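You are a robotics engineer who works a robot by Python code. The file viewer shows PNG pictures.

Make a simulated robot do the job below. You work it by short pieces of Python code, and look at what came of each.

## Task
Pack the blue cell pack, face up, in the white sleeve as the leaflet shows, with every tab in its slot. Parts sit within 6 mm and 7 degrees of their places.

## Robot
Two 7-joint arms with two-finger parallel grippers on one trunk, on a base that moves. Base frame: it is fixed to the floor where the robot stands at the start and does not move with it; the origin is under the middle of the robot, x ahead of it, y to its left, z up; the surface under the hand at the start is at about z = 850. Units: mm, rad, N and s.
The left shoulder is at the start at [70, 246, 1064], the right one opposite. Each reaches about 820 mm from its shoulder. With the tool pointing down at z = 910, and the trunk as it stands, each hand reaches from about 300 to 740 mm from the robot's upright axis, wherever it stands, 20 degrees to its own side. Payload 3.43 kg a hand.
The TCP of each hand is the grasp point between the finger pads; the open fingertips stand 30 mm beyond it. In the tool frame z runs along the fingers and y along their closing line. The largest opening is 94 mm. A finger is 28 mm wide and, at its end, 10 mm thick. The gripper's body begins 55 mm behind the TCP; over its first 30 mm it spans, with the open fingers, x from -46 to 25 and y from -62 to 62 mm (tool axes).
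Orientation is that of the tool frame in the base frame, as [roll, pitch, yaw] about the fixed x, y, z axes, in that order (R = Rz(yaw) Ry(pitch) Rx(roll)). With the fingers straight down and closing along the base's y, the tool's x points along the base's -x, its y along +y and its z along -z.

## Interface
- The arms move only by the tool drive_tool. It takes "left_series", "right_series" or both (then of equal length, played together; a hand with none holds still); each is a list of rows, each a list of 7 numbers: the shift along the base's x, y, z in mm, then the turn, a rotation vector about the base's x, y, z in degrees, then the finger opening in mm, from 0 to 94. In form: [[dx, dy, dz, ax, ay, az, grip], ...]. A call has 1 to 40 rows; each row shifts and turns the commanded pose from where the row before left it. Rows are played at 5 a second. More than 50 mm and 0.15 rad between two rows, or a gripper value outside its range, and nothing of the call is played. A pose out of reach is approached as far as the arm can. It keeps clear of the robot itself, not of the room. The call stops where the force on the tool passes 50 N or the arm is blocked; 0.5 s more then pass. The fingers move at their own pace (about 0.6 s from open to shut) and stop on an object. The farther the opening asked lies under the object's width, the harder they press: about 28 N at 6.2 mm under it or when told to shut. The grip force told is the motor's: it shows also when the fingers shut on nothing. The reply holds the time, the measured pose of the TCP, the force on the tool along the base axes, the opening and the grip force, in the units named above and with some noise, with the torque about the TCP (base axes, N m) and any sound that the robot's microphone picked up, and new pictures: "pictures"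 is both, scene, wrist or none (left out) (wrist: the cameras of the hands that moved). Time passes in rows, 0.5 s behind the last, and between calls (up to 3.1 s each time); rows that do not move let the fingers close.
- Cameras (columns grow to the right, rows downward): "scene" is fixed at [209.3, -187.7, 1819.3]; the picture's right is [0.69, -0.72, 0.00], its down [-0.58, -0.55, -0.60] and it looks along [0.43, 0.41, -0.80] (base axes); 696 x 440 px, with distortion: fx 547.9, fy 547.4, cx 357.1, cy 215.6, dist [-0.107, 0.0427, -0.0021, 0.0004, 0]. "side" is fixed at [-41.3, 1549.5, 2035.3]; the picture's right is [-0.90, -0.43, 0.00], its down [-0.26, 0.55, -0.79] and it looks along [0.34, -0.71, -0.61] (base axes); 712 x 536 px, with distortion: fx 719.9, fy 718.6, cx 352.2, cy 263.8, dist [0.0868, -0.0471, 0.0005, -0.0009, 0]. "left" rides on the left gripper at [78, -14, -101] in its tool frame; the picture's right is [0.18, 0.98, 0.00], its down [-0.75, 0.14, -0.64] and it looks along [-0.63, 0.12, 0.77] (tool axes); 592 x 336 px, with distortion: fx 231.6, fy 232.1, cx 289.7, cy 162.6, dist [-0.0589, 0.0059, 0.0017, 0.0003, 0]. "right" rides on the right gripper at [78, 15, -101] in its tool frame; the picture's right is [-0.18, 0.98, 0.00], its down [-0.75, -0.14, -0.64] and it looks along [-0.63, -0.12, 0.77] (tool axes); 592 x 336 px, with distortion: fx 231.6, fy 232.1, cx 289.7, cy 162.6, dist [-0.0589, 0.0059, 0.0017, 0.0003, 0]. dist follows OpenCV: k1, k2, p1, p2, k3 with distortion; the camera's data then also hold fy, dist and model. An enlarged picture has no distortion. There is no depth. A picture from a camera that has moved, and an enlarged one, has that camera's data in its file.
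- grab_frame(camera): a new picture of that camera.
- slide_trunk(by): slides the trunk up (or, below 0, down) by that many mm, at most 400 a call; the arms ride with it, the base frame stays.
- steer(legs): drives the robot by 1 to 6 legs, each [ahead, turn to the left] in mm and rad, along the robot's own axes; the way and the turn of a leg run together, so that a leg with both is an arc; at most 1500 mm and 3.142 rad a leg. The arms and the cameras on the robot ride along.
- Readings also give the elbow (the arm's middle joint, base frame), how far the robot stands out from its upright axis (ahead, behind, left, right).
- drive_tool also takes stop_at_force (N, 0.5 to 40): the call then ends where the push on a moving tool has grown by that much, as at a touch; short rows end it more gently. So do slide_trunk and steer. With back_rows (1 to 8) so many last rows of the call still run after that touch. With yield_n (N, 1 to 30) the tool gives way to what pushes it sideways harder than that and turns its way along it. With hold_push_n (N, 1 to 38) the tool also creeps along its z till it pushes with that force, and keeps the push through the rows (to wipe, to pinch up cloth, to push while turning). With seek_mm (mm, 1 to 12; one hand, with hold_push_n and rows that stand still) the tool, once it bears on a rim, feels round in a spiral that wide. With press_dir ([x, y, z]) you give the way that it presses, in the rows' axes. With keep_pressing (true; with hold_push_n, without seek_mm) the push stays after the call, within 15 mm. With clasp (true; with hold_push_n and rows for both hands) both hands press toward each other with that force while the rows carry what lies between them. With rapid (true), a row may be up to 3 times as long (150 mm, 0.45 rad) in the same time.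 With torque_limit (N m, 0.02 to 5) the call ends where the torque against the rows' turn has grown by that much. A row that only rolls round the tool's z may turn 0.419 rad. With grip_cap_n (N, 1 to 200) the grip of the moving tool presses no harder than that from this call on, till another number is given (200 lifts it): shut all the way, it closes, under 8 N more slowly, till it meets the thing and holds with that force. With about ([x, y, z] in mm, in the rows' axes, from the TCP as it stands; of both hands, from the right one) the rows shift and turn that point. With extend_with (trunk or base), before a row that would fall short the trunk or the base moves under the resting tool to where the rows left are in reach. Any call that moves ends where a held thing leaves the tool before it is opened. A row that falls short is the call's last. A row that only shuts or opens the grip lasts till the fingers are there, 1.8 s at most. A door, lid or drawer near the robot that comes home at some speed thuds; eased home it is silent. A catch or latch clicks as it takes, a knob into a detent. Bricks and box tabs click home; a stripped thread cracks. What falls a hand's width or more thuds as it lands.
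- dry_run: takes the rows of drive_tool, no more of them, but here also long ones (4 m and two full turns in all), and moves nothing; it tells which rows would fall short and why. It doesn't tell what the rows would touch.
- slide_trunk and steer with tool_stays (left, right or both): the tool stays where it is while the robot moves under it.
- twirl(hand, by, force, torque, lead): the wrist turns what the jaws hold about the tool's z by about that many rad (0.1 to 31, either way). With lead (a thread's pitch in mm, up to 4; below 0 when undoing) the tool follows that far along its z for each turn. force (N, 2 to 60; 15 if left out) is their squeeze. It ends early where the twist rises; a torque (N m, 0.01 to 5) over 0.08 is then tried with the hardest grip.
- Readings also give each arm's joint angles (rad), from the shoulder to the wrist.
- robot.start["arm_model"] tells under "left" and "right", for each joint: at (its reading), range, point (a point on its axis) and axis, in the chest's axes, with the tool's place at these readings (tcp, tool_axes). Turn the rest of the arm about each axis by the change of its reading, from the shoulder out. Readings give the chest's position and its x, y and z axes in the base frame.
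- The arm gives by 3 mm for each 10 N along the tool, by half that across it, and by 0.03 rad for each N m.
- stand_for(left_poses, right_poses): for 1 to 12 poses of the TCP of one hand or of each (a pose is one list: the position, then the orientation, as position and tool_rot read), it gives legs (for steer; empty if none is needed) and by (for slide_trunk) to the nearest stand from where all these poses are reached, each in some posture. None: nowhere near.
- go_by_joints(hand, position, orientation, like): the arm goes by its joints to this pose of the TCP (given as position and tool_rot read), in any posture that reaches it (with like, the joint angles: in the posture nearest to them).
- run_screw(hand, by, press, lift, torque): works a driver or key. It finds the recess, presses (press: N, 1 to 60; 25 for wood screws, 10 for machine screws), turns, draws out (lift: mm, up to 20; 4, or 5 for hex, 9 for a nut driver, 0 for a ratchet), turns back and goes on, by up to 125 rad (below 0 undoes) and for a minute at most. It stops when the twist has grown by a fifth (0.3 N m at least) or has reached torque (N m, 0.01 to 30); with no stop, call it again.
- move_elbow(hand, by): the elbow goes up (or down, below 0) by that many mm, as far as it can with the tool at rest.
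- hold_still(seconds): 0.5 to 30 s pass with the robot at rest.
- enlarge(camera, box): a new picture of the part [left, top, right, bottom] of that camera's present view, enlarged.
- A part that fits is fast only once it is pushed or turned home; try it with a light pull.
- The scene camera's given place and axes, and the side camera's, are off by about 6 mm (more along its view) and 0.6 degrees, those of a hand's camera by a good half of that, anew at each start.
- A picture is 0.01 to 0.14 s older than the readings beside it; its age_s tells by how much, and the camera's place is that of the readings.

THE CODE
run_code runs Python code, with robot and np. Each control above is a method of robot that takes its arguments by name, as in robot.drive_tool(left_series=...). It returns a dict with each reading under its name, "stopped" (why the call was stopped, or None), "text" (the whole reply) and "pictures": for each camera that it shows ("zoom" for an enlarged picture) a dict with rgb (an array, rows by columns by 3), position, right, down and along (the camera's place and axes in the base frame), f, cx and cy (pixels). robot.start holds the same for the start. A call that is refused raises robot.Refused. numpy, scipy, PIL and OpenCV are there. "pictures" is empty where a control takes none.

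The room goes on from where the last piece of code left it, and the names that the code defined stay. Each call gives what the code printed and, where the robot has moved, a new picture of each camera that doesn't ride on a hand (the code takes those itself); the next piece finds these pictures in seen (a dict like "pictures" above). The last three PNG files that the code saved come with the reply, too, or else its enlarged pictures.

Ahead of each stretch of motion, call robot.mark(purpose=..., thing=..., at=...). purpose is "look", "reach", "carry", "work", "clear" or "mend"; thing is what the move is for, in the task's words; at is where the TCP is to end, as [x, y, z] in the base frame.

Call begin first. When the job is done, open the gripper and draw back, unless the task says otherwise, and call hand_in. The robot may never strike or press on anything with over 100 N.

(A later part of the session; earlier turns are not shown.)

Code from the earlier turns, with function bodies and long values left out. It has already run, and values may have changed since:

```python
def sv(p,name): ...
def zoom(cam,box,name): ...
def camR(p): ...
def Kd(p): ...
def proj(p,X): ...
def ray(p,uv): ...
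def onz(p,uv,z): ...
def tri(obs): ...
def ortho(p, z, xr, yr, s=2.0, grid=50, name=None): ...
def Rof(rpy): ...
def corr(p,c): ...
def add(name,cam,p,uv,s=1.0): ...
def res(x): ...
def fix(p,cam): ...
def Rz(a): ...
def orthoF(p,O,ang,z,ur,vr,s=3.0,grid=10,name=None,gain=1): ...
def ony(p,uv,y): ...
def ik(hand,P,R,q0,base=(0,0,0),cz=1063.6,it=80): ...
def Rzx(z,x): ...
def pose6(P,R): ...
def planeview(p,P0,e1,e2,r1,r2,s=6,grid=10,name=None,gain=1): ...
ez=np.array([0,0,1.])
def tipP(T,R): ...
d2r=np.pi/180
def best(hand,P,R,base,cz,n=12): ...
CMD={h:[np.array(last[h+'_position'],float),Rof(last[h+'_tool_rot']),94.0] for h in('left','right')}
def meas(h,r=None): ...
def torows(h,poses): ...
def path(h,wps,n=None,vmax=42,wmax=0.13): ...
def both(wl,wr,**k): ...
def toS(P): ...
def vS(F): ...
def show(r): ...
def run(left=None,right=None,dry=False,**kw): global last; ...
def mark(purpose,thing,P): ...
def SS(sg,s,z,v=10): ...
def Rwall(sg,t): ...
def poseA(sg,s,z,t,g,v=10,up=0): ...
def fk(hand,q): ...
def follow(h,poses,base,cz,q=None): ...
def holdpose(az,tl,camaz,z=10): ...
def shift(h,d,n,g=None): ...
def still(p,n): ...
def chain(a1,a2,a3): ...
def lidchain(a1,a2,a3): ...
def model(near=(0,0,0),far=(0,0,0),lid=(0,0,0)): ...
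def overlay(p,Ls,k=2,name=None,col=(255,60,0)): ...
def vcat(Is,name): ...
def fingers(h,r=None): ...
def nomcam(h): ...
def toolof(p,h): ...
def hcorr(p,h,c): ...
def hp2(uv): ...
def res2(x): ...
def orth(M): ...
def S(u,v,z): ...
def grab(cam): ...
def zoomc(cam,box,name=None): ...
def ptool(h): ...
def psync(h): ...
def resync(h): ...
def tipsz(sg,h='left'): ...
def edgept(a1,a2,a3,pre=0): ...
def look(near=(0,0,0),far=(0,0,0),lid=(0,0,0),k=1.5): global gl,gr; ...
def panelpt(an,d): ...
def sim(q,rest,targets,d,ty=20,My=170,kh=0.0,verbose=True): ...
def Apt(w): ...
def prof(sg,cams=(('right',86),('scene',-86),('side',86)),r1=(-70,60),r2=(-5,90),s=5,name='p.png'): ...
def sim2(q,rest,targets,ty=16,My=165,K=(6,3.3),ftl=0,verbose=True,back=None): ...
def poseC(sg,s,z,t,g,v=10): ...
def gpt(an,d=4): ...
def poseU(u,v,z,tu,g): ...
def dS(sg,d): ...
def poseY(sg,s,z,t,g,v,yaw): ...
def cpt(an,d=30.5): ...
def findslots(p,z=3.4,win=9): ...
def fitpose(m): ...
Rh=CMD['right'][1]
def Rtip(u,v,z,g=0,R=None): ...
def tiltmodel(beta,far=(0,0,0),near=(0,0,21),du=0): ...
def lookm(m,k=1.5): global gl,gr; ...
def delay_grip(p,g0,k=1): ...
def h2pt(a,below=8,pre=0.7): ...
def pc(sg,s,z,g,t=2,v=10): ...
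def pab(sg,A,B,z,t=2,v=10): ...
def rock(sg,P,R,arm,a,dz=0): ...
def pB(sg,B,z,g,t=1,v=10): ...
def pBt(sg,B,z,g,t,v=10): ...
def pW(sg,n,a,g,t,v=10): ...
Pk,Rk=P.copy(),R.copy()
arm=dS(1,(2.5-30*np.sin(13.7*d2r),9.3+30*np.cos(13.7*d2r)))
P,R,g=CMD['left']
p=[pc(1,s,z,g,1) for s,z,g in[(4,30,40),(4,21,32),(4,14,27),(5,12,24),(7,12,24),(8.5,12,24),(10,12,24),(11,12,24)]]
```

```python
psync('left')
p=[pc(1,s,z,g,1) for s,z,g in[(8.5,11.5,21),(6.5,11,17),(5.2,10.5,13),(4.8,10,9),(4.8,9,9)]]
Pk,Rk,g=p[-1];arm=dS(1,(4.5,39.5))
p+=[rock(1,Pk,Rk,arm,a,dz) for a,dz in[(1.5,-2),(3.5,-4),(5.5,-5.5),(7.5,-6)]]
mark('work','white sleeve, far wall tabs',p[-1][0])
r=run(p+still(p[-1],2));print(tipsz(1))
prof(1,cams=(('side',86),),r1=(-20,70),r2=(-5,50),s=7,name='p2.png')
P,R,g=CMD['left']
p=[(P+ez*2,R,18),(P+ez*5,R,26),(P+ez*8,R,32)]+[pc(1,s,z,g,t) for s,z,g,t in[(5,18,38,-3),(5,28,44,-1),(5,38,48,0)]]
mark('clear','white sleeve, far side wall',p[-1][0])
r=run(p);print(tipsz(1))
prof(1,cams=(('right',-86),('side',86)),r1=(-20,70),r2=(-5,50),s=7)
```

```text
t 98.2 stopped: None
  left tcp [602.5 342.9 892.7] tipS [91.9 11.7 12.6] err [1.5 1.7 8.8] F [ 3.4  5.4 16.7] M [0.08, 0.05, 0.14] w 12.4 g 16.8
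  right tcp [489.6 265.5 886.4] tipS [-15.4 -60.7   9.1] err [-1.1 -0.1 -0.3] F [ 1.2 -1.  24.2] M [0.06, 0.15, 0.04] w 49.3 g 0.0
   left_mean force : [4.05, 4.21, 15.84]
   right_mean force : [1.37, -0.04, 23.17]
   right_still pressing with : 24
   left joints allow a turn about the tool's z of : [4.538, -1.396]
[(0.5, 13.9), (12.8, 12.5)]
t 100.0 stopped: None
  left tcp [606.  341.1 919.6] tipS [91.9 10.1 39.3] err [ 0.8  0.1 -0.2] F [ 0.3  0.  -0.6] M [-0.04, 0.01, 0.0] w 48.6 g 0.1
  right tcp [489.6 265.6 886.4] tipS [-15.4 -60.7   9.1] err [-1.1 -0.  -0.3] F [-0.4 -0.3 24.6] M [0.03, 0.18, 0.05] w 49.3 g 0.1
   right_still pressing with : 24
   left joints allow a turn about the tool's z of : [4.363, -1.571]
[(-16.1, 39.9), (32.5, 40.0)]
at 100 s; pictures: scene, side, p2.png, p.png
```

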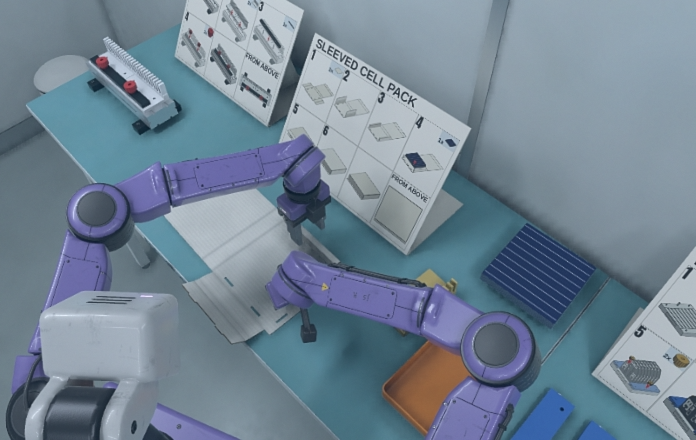

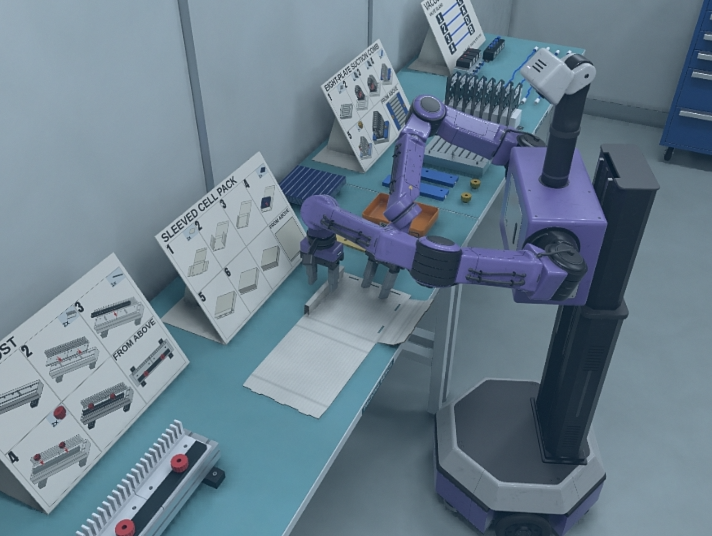

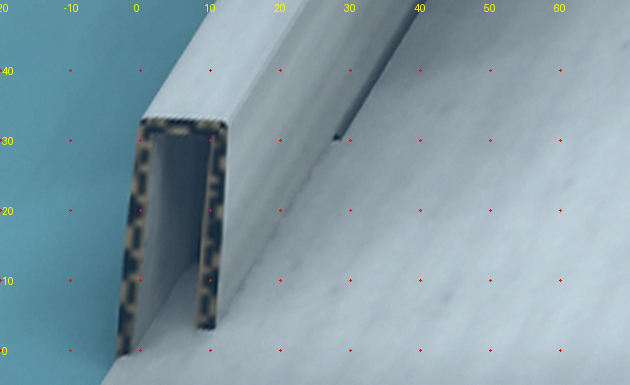

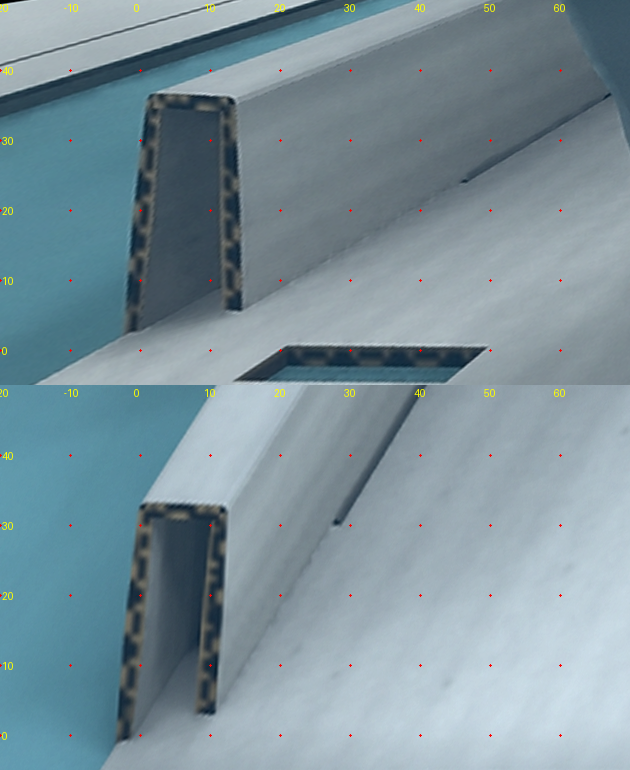

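```python
psync('left')
p=[pc(1,7,28,40,0),pc(1,7,18,32,2)]+[pBt(1,*a) for a in[(21,14,29,6),(20,14,28,11),(19,14,28,15),(18,14,28,18),(16.5,14,28,20)]]
mark('mend','white sleeve, far wall tabs',p[-1][0])
r=run(p+still(p[-1],2),stop_at_force=12);print(tipsz(1))
prof(1,cams=(('right',-86),('side',86)),r1=(-30,60),r2=(-5,50),s=7)
```

```text
t 102.5 stopped: None
  left tcp [617.8 339.7 889. ] tipS [93.6  9.5 10.5] err [ 0.7 -0.5 -0.2] F [-1.7 -0.1  2. ] M [-0.01, 0.08, 0.03] w 29.1 g 1.0
  right tcp [489.6 265.6 886.4] tipS [-15.4 -60.7   9.1] err [-1.1 -0.  -0.3] F [ 0.7 -1.2 23.5] M [-0.0, 0.17, 0.03] w 49.3 g 0.1
   left_mean force : [-1.82, 1.05, 2.21]
   right_mean force : [-0.64, -1.03, 23.96]
   right_still pressing with : 24
   left joints allow a turn about the tool's z of : [3.84, -2.094]
[(-5.4, 6.7), (21.9, 16.8)]
at 103 s; pictures: scene, side, p.png
```

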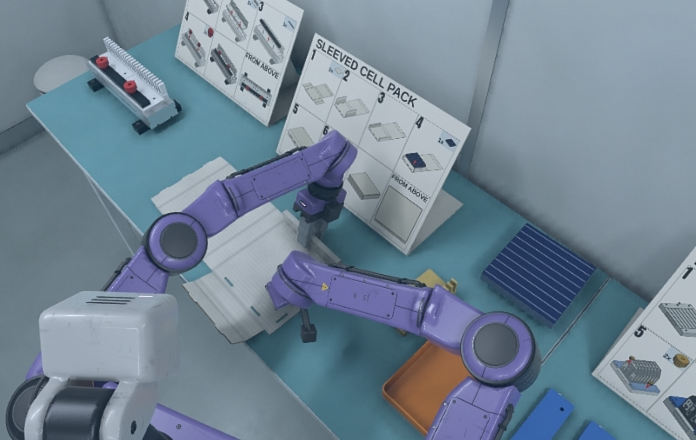

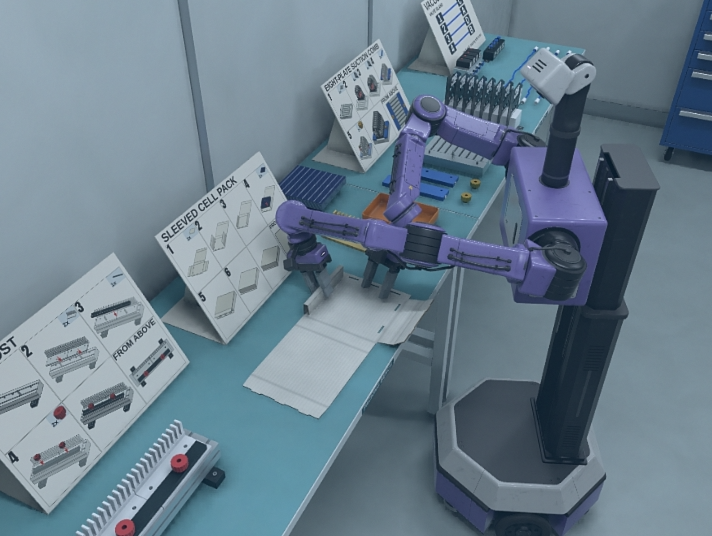

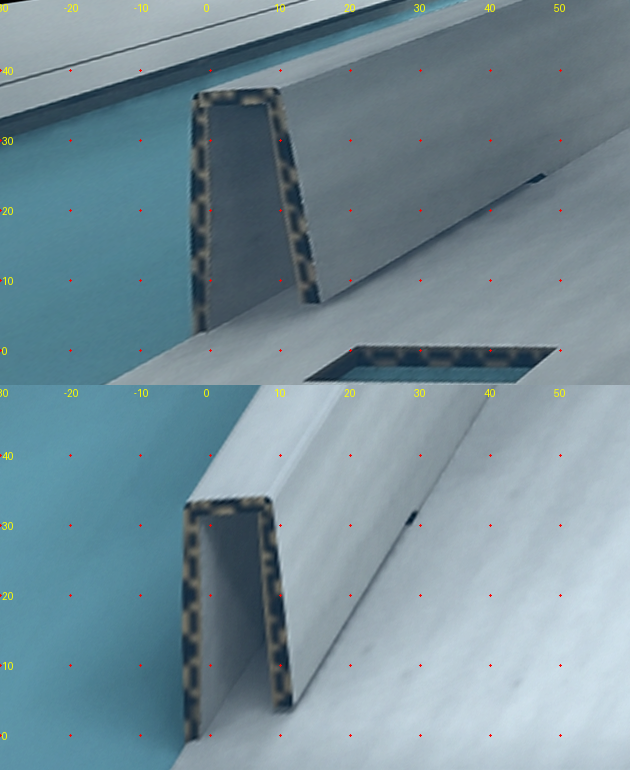

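```python
psync('left')
p=[pBt(1,19.5,14,27,14),pc(1,6.8,11,23,7),pc(1,5.6,10.5,18,2),pc(1,5,10.5,13,1.5),pc(1,5,10,9,1.5)]
mark('work','white sleeve, far wall tabs',p[-1][0])
r=run(p);print(tipsz(1))
P,R,g=CMD['left']
p=[(P+dS(1,(-0.06*d,-d)),R,g) for d in(2.5,5,7.5,9.5,11.5,13,14)]
r=run(p+still(p[-1],2),stop_at_force=28);print(tipsz(1))
prof(1,cams=(('right',-86),('side',86)),r1=(-30,60),r2=(-5,50),s=7)
```

```text
t 104.0 stopped: None
  left tcp [608.2 341.8 886.8] tipS [93.3 10.9  6.5] err [ 2.1  1.  -5. ] F [-2.   0.3  0.3] M [-0.08, 0.07, 0.0] w 16.8 g 28.4
  right tcp [489.7 265.6 886.4] tipS [-15.4 -60.8   9. ] err [-1.  -0.  -0.3] F [-1.5 -2.1 24.3] M [0.03, 0.16, -0.01] w 49.3 g 0.1
   right_still pressing with : 24
   left joints allow a turn about the tool's z of : [4.363, -1.571]
[(-1.9, 9.0), (14.8, 9.5)]
t 106.0 stopped: None
  left tcp [607.8 342.  888.6] tipS [93.2 11.1  8.3] err [ 0.9  1.1 10.8] F [-4.4  4.6 22.8] M [-0.05, 0.05, -0.01] w 16.8 g 27.8
  right tcp [489.6 265.5 886.4] tipS [-15.4 -60.8   9.1] err [-1.1 -0.1 -0.3] F [ 3.3  0.2 22.5] M [0.1, 0.11, 0.05] w 49.3 g 0.0
   left_mean force : [-3.81, 4.13, 22.76]
   right_mean force : [3.73, 0.54, 22.15]
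   right_still pressing with : 24
   left joints allow a turn about the tool's z of : [4.363, -1.571]
[(-1.2, 9.0), (15.6, 9.3)]
at 106 s; pictures: scene, side, p.png
```

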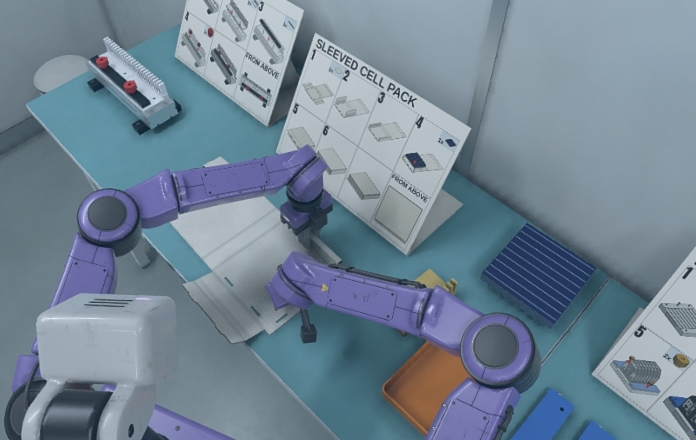

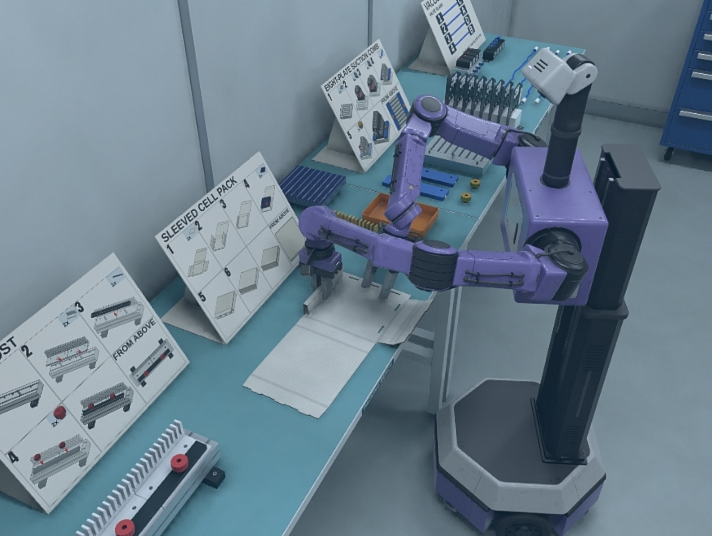

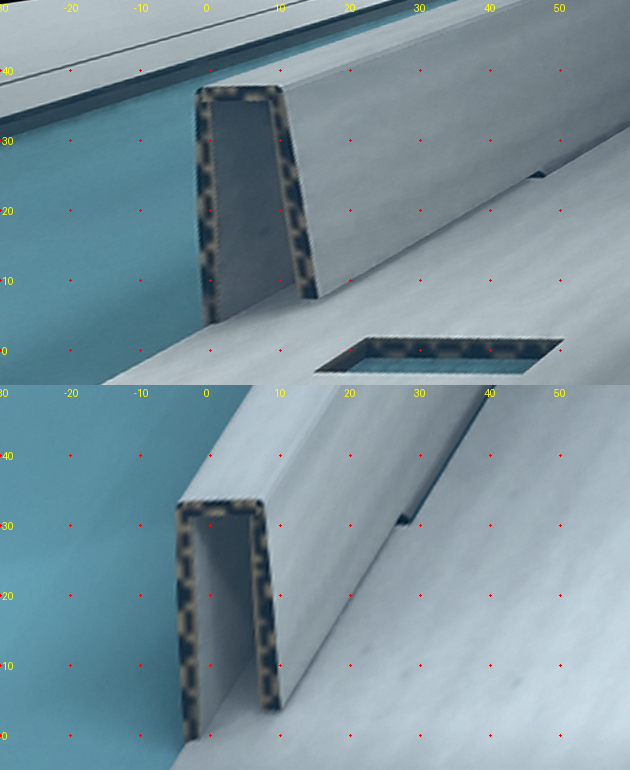

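```python
P,R,g=CMD['left'];arm=dS(1,(4.5,36))
p=[rock(1,P+dS(1,(0.8,0)),R,arm,2.2,0)];P,R,g=p[-1]
p+=[(P+ez*4,R,9),(P+ez*8,R,9),(P+ez*10,R,24),(P+ez*10.5,R,32),(P+ez*14,R,38),(P+ez*24,R,44),(P+ez*36,R,48),(P+ez*46,R,52)]
mark('clear','white sleeve, far side wall',p[-1][0])
r=run(p);print(tipsz(1))
prof(1,cams=(('right',-86),('side',86)),r1=(-30,60),r2=(-5,50),s=7)
```

```text
t 108.6 stopped: None
  left tcp [608.  341.4 920.4] tipS [94.3 10.5 40.1] err [ 3.3  0.6 -3.2] F [ 0.1  0.  -0.3] M [0.01, -0.01, 0.02] w 51.6 g 0.0
  right tcp [489.7 265.6 886.4] tipS [-15.3 -60.8   9.1] err [-1.  -0.  -0.3] F [-1.1 -0.8 24.8] M [-0.01, 0.19, 0.03] w 49.3 g 0.1
   right_still pressing with : 24
   left joints allow a turn about the tool's z of : [4.363, -1.571]
[(-19.8, 42.9), (31.8, 42.4)]
at 109 s; pictures: scene, side, p.png
```

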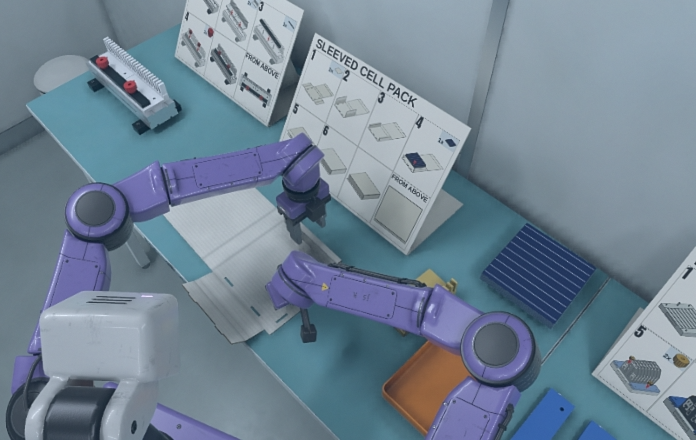

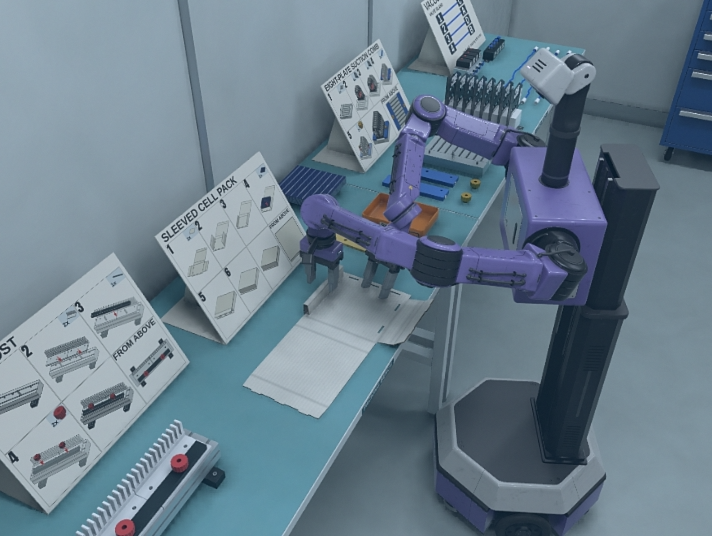

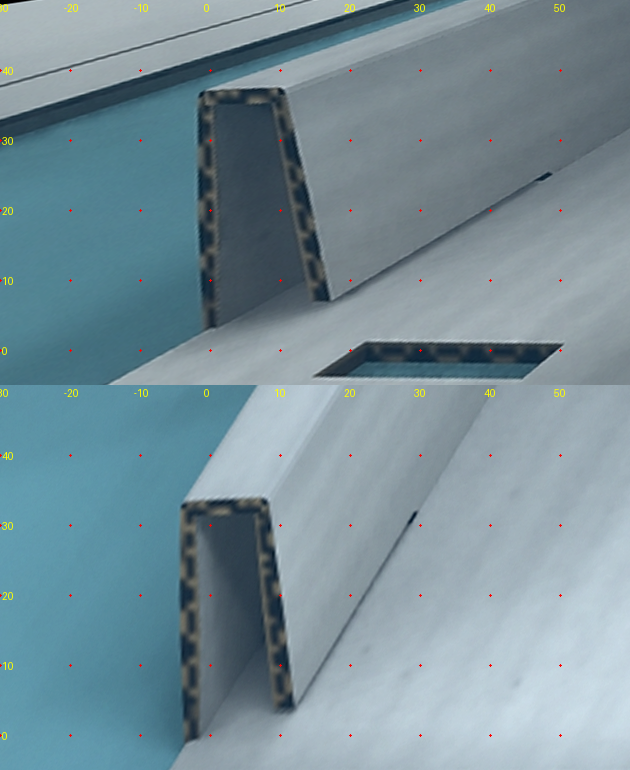

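```python
psync('left')
p=[poseU(*a) for a in[(88,14,50,0,54),(68,22,58,0,56),(34,30,64,0,58),(-8,32,68,0,60),(-52,28,68,0,60),(-94,20,62,0,60),(-128,13,52,0,60),(-146,10,40,0,60),(-149,10,28,0,60)]]
mark('reach','white sleeve, near side flap',p[-1][0])
r=run(p);print(tipsz(-1))
m=findslots(grab('left'));print([(a,np.round(np.subtract(b,a),1).tolist()) for a,b in m])
look((16,0,23),(90,90,90))
```

```text
t 110.9 stopped: None
  left tcp [364.7 357.9 906.7] tipS [-149.8   10.    26.4] err [-0.8  0.1 -1.6] F [0.1 0.  0.9] M [-0.02, -0.0, 0.01] w 60.6 g 0.0
  right tcp [489.7 265.6 886.4] tipS [-15.3 -60.8   9.1] err [-1.  -0.  -0.3] F [-2.1 -0.4 24. ] M [0.04, 0.11, 0.01] w 49.3 g 0.0
   right_still pressing with : 24
   left joints allow a turn about the tool's z of : [4.712, -1.396]
[(-81.4, 27.5), (-20.8, 27.4)]
[((-88.6, 45), [-2.4, 0.6])]
at 111 s; pictures: scene, side, h.png
```

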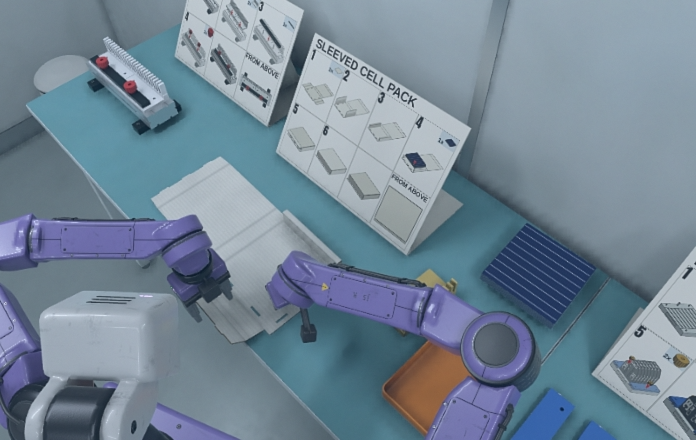

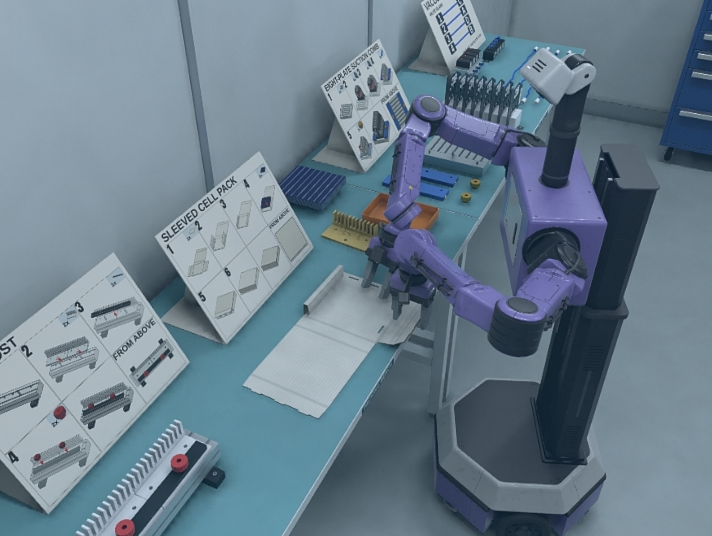

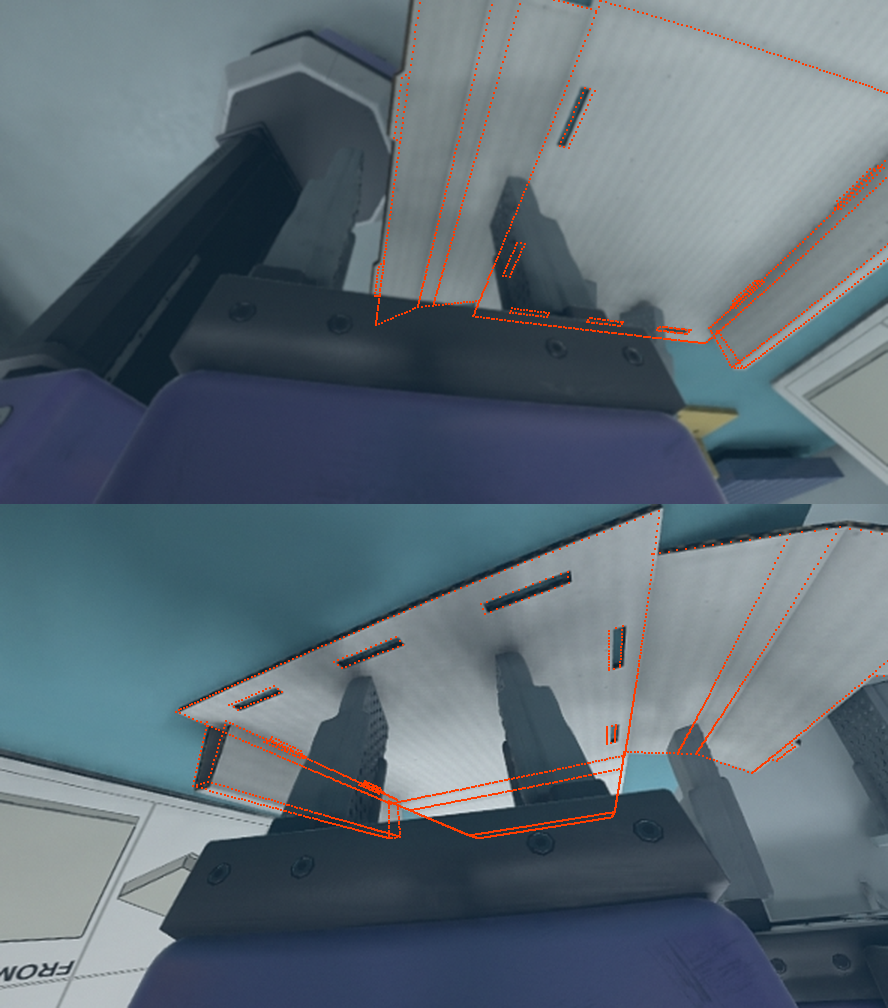

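```python
psync('left');oo=np.array([-2.4,0.5])
def pA_(sg,A,z,g,t=0,v=10): return pc(sg,A+g/2*np.cos(t*d2r),z+g/2*np.sin(t*d2r),g,t,v)
p=[pA_(-1,*a) for a in[(-77,19,68),(-73,10,76),(-67,11,76),(-60,20,76),(-52,29,72),(-42,37,62),(-31,42,50),(-21,42,36),(-16,40,22)]]+[pc(-1,-10,39,11,0),pc(-1,-10,38.5,0,0)]
def h2g(a1,t,d=5):
    h=chain(a1,0,0)[1];return h+d*np.array([-np.sin(t*d2r),np.cos(t*d2r)])+[-1.8,0]
p+=[pc(-1,*(h2g(a,t)+f*np.array([-1,-2])),0,t) for a,t,f in[(68,-3,0),(58,-8,.3),(46,-13,.6),(34,-18,.9),(22,-22,1),(12,-25,1)]]
d=run(p,dry=True)
if 'every row' in d['text']:
    mark('work','white sleeve, near side flap',p[-1][0])
    r=run(p[:11]);print(tipsz(-1))
    prof(-1,cams=(('side',86),),r1=(-60,40),r2=(-5,85),s=5,name='p2.png')
    if not r['stopped'] and 1<r['left_gripper_width']<14:
        r=run(p[11:]+still(p[-1],2));print(tipsz(-1))
        prof(-1,cams=(('scene',-86),('side',86)),r1=(-60,40),r2=(-5,75),s=5)
```

```text
every row is in reach
t 113.8 stopped: None
  left tcp [403.6 355.2 917.9] tipS [-111.1   10.    37.6] err [ 0.6  0.1 -1.4] F [-3.7 -0.6  2.3] M [-0.06, 0.12, 0.06] w 6.6 g 28.2
  right tcp [489.7 265.6 886.4] tipS [-15.3 -60.7   9.1] err [-1.  -0.  -0.3] F [ 0.  -0.7 23. ] M [0.01, 0.16, 0.0] w 49.3 g 0.0
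   right_still pressing with : 24
   left joints allow a turn about the tool's z of : [4.712, -1.396]
[(-16.7, 38.9), (-10.1, 38.9)]
t 115.5 stopped: None
  left tcp [392.8 356.7 891.1] tipS [-134.4   10.7   13.6] err [0.5 0.8 2.1] F [-4.4  0.8  9.4] M [0.03, 0.05, 0.01] w 6.8 g 27.6
  right tcp [489.7 265.6 886.4] tipS [-15.3 -60.7   9.1] err [-1.  -0.  -0.3] F [ 2.1 -1.3 23. ] M [0.01, 0.16, 0.01] w 49.3 g 0.0
   left_mean force : [-5.19, 2.33, 9.66]
   right_mean force : [0.91, -1.39, 23.51]
   right_still pressing with : 24
   left joints allow a turn about the tool's z of : [4.363, -1.571]
[(-40.3, 17.3), (-34.2, 14.4)]
at 116 s; pictures: scene, side, p2.png, p.png
```

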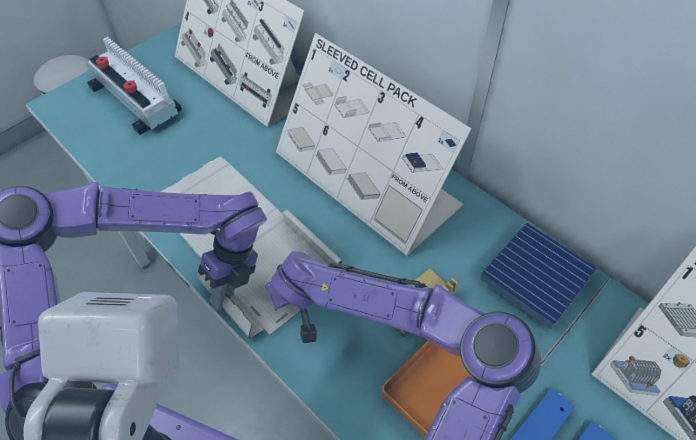

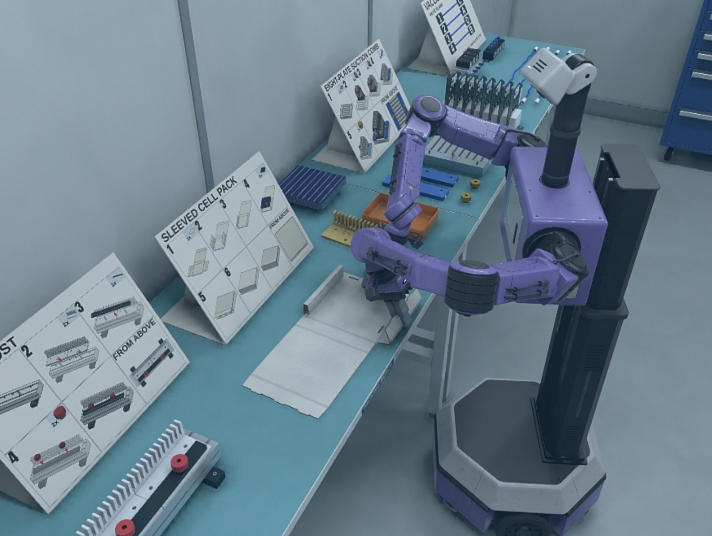

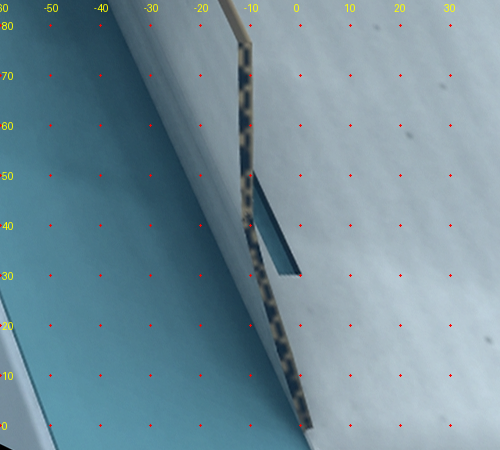

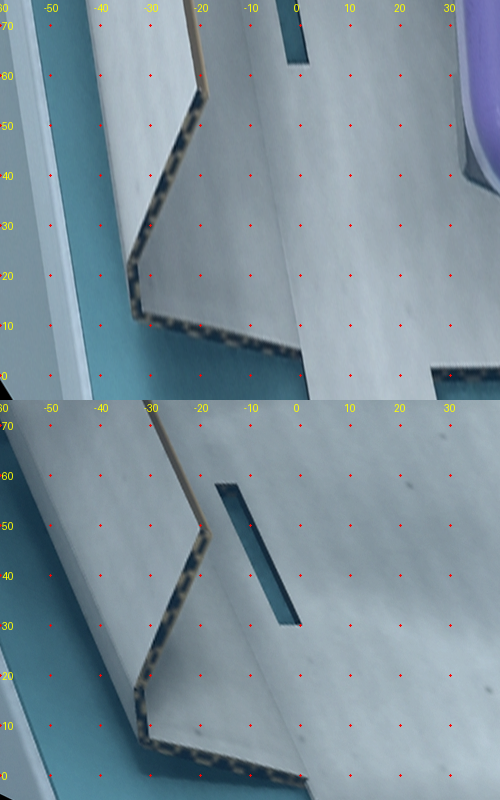

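```python
def h2o(a1,o): return chain(a1,0,0)[1]+np.array(o)
p=[pc(-1,*h2o(a,o),0,t) for a,o,t in[(5,(-1.2,1.5),-28),(1,(-0.3,1),-30),(8,(-0.8,4),-30),(22,(-1.5,6),-30),(37,(-1.8,6.3),-30),(50,(-2,6.3),-29)]]
p+=[pA_(-1,*a) for a in[(-29,35,16,-26),(-34,31,32,-21),(-37,25,48,-14),(-38,18,62,-7),(-38,12,72,0)]]
d=run(p,dry=True)
if 'every row' in d['text']:
    mark('work','white sleeve, near side wall',p[-1][0])
    r=run(p);print(tipsz(-1))
    prof(-1,cams=(('right',-86),('side',86)),r1=(-60,40),r2=(-5,75),s=5)
```

```text
every row is in reach
t 118.3 stopped: None
  left tcp [412.9 357.2 891. ] tipS [-101.7   12.7   10.7] err [ 1.7  2.7 -1.8] F [0.4 0.2 0.8] M [0.03, -0.01, 0.06] w 72.0 g 0.0
  right tcp [489.7 265.6 886.4] tipS [-15.2 -60.7   9.1] err [-1.  -0.  -0.3] F [-0.1 -1.7 25.3] M [-0.01, 0.16, 0.0] w 49.3 g 0.1
   right_still pressing with : 24
   left joints allow a turn about the tool's z of : [4.712, -1.396]
[(-39.5, 12.9), (32.5, 12.6)]
at 118 s; pictures: scene, side, p.png
```

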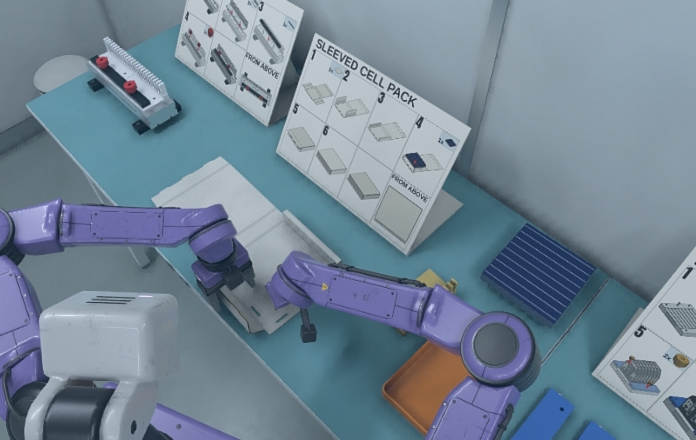

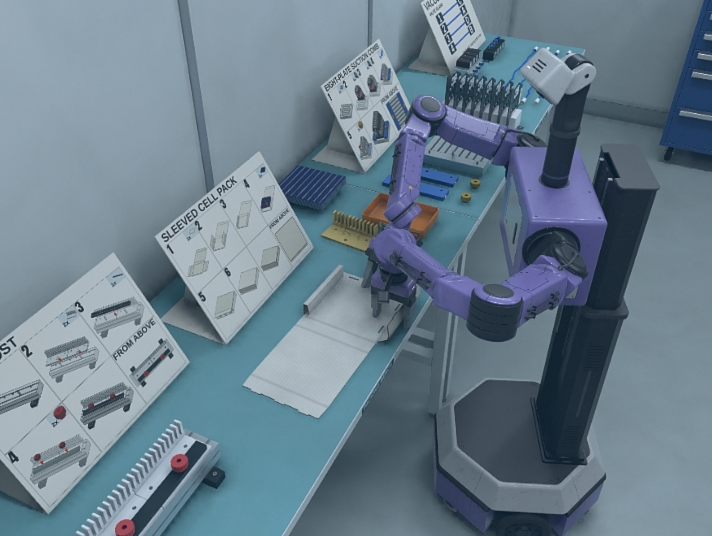

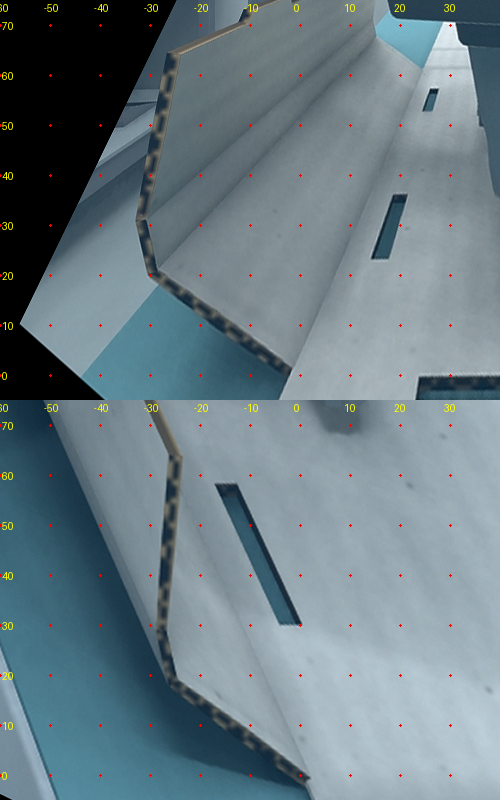

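```python
psync('left')
pts=[(-33,12.5,72)]+[(*h2pt(a),g) for a,g in[(37,72),(45,72),(55,70),(66,68),(78,66),(90,64)]]+[(3.5,25,61),(7.5,23,58),(11,21.5,55)]
p=[pA_(-1,*a,1) for a in pts]
mark('work','white sleeve, near side wall',p[-1][0])
r=run(p);print(tipsz(-1))
prof(-1,cams=(('right',-86),('side',86)),r1=(-30,80),r2=(-5,60),s=5);look((120,42,19),(90,90,90))
```

```text
t 120.6 stopped: None
  left tcp [444.9 351.2 905. ] tipS [-69.6   8.9  24.7] err [-5.9 -1.   2.2] F [-16.3   2.3  10.6] M [0.06, 0.85, -0.06] w 58.2 g 8.3
  right tcp [489.8 265.6 886.4] tipS [-15.2 -60.7   9.1] err [-0.9  0.  -0.3] F [ 5.1  0.2 23.1] M [-0.04, 0.34, 0.05] w 49.3 g 0.1
   right_still pressing with : 24
   left joints allow a turn about the tool's z of : [4.712, -1.396]
[(-0.9, 28.3), (57.3, 27.7)]
at 121 s; pictures: scene, side, p.png, h.png
```

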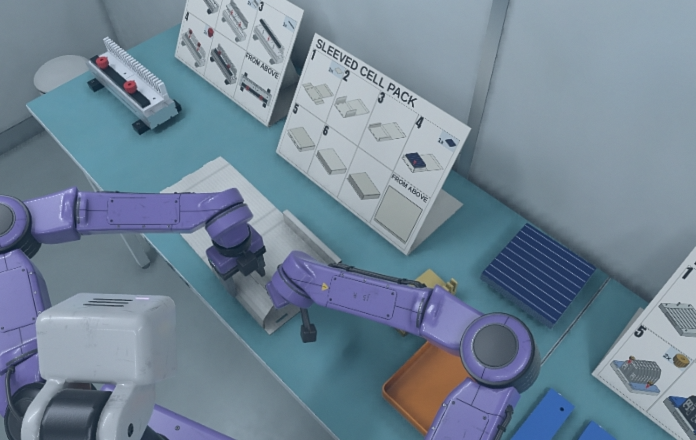

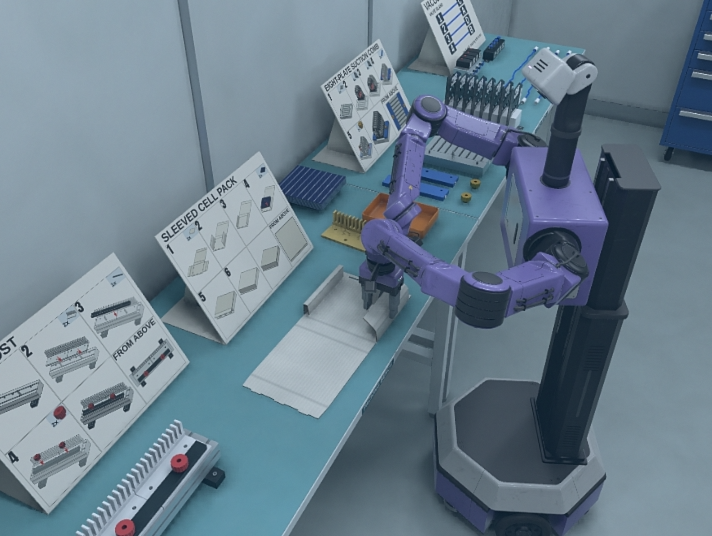

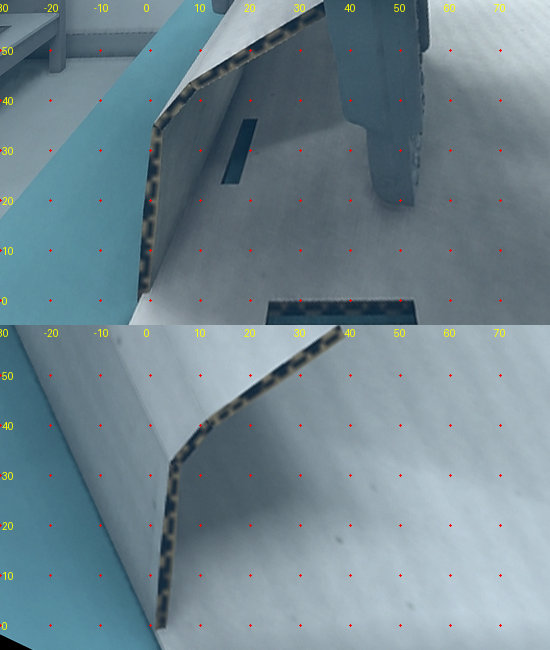

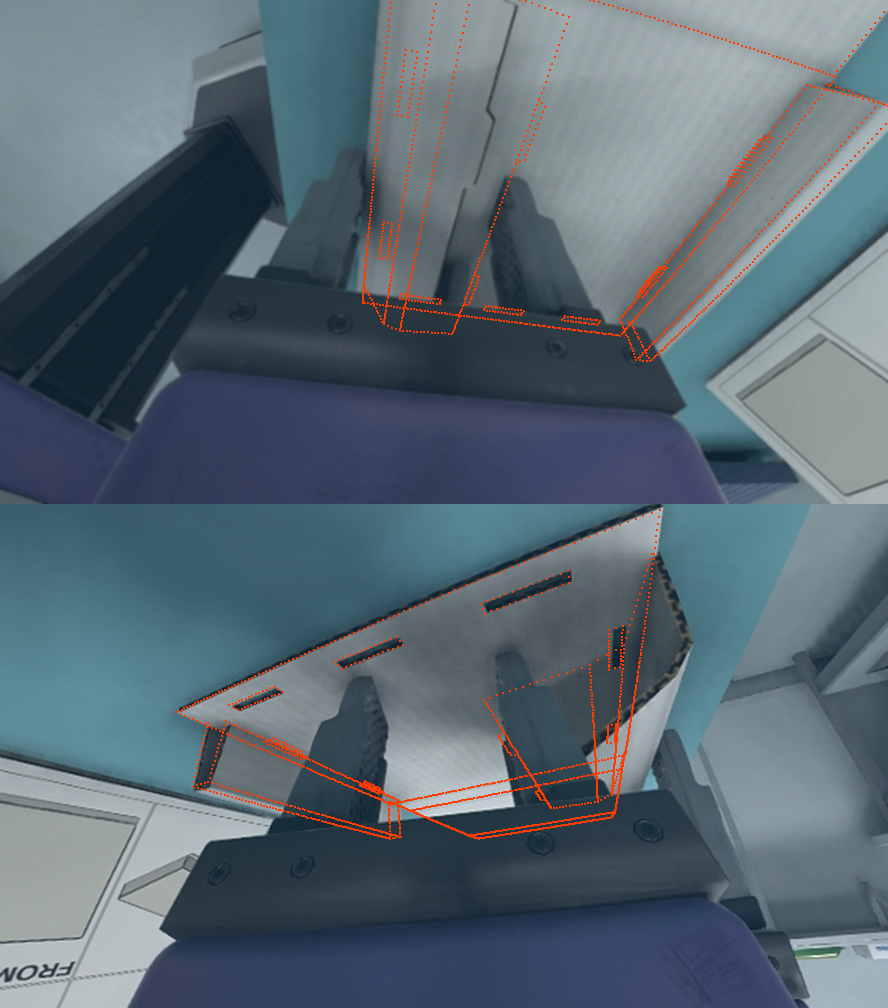

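```python
p=[pA_(-1,*a,1) for a in[(2,25,58),(-7,25,58),(-14,23,58),(-19,21,58)]]
mark('mend','white sleeve, near side wall',p[-1][0])
r=run(p);print(tipsz(-1))
psync('right');CMD['right'][0]=CMD['right'][0]-ez*10
pr=[Rtip(*a) for a in[(-15,-60,10,48),(-12,-60,17,46),(4,-60,20,43),(20,-60,19,40),(26,-60,16,40)]]
mark('mend','white sleeve, base panel',Rtip(26,-60,9)[0])
r=run(right=pr);psync('right')
zr=toS(CMD['right'][0]+30*Rh[:,2])[2];print(zr)
p=shift('right',[0,0,-max(0,zr-11)],2);p+=still(p[-1],3)
r=run(right=p,hold_push_n=24,press_dir=[0,0,-1],keep_pressing=True)
for h in('left','right'):
    m=findslots(grab(h));print(h,[(a,np.round(np.subtract(b,a),1).tolist()) for a,b in m])
prof(-1,cams=(('right',-86),('side',86)),r1=(-40,70),r2=(-5,80),s=4);look((58,42,19),(90,90,90))
```

```text
t 122.0 stopped: None
  left tcp [423.1 354.1 900.7] tipS [-90.7  10.2  20.4] err [ 0.6  0.3 -1.6] F [-0.7 -0.   0.7] M [-0.0, 0.02, -0.03] w 58.2 g 0.1
  right tcp [489.8 265.6 886.4] tipS [-15.1 -60.7   9.1] err [-0.9  0.  -0.3] F [-1.2 -1.6 23.4] M [-0.01, 0.12, -0.03] w 49.4 g 0.1
   right_still pressing with : 24
   left joints allow a turn about the tool's z of : [4.712, -1.396]
[(-20.9, 21.2), (37.3, 22.3)]
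t 124.2 stopped: None
  left tcp [425.2 354.6 900.2] tipS [-88.8  10.8  19.9] err [ 2.7  1.  -2.1] F [ 0.4 -0.2 -0.5] M [0.01, 0.03, -0.02] w 58.2 g 0.1
  right tcp [532.  262.2 893.9] tipS [ 27.1 -61.5  16.4] err [ 1.1 -1.3  0.5] F [ 0.4  0.4 -0.5] M [-0.01, 0.02, -0.04] w 39.6 g 0.0
   right joints allow a turn about the tool's z of : [6.283, -0.175]
15.112971721802523
t 125.4 stopped: None
  left tcp [422.5 353.8 899.3] tipS [-91.4   9.9  19. ] err [ 0.  0. -3.] F [ 0.6 -0.6 -0.8] M [-0.01, 0.02, 0.01] w 58.2 g 0.0
  right tcp [529.7 263.1 885.8] tipS [ 24.9 -60.5   8.5] err [-1.9  0.1 -2.6] F [ 2.9 -0.6 24.2] M [-0.0, 0.04, 0.02] w 39.6 g 0.3
   left_mean force : [-0.03, -0.01, 0.25]
   right_mean force : [1.76, -0.77, 20.83]
   right_still pressing with : 24
   right joints allow a turn about the tool's z of : [6.283, -0.175]
left []
right [((-88.6, 45), [-1.7, 0.9]), ((0, -91.5), [-0.6, 1.5]), ((60, -91.5), [-0.7, 1.9])]
at 125 s; pictures: scene, side, p.png, h.png
```

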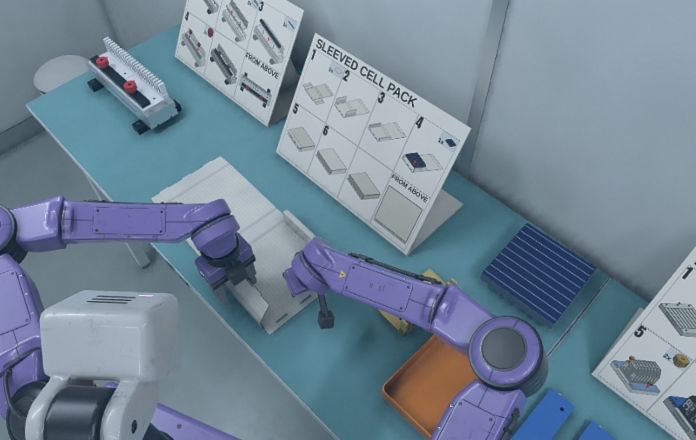

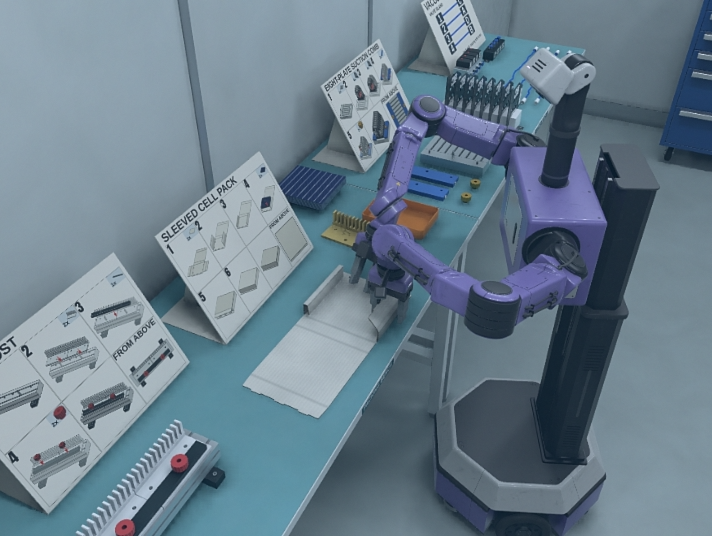

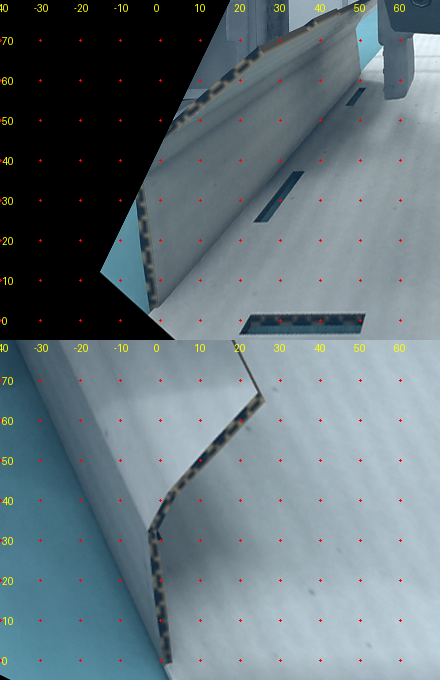

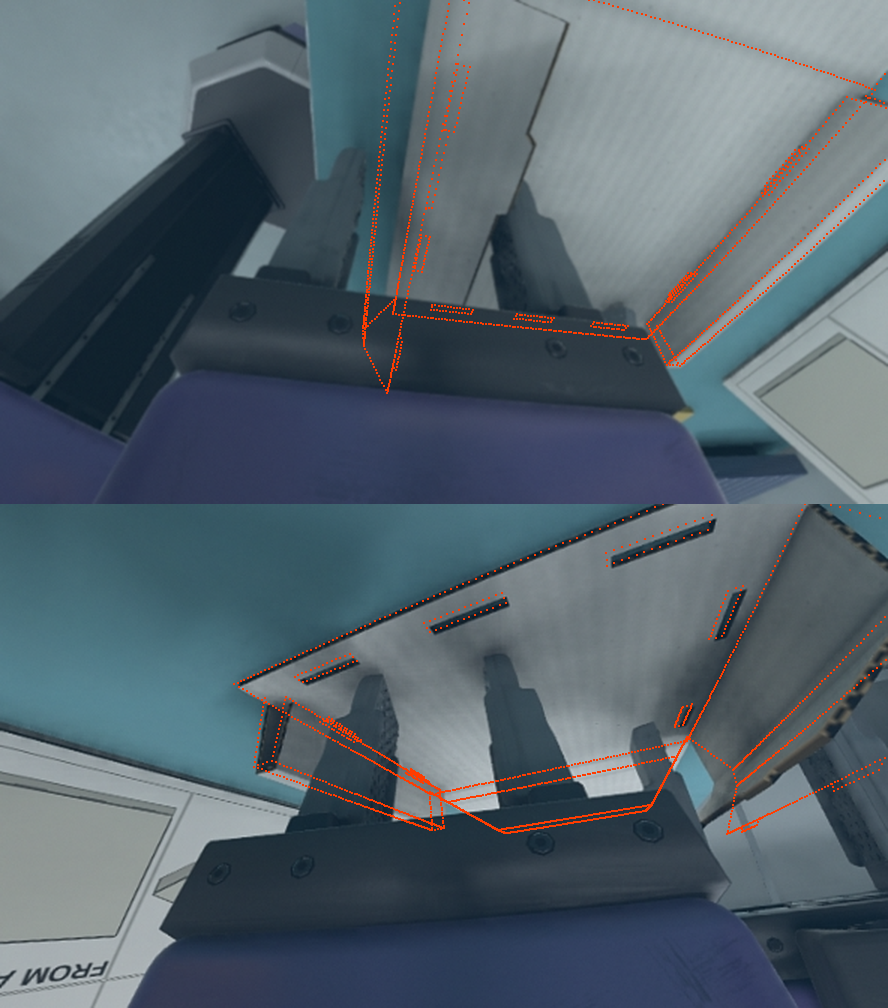

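```python
psync('left')
p=[pA_(-1,*a,1) for a in[(-13,23,60),(-6,25.5,61),(0,26,61),(5,24.5,60),(9.5,22.5,58),(13.5,20.5,55)]]
mark('work','white sleeve, near side wall',p[-1][0])
r=run(p,stop_at_force=14);print(tipsz(-1))
prof(-1,cams=(('right',-86),('side',86)),r1=(-20,80),r2=(-5,60),s=5);look((124,38,16),(90,90,90))
```

```text
t 127.4 stopped: None
  left tcp [453.9 352.2 904.3] tipS [-60.3  10.5  24. ] err [0.5 0.6 2.5] F [-4.7 -0.5  7.2] M [0.05, 0.31, -0.02] w 56.0 g 2.0
  right tcp [529.7 263.1 885.8] tipS [ 24.9 -60.3   8.6] err [-0.2 -0.9 -0.2] F [ 4.2  0.5 22.3] M [0.07, 0.05, 0.06] w 39.6 g 0.0
   right_still pressing with : 24
   left joints allow a turn about the tool's z of : [4.712, -1.396]
[(10.0, 23.9), (66.0, 24.1)]
at 128 s; pictures: scene, side, p.png, h.png
```

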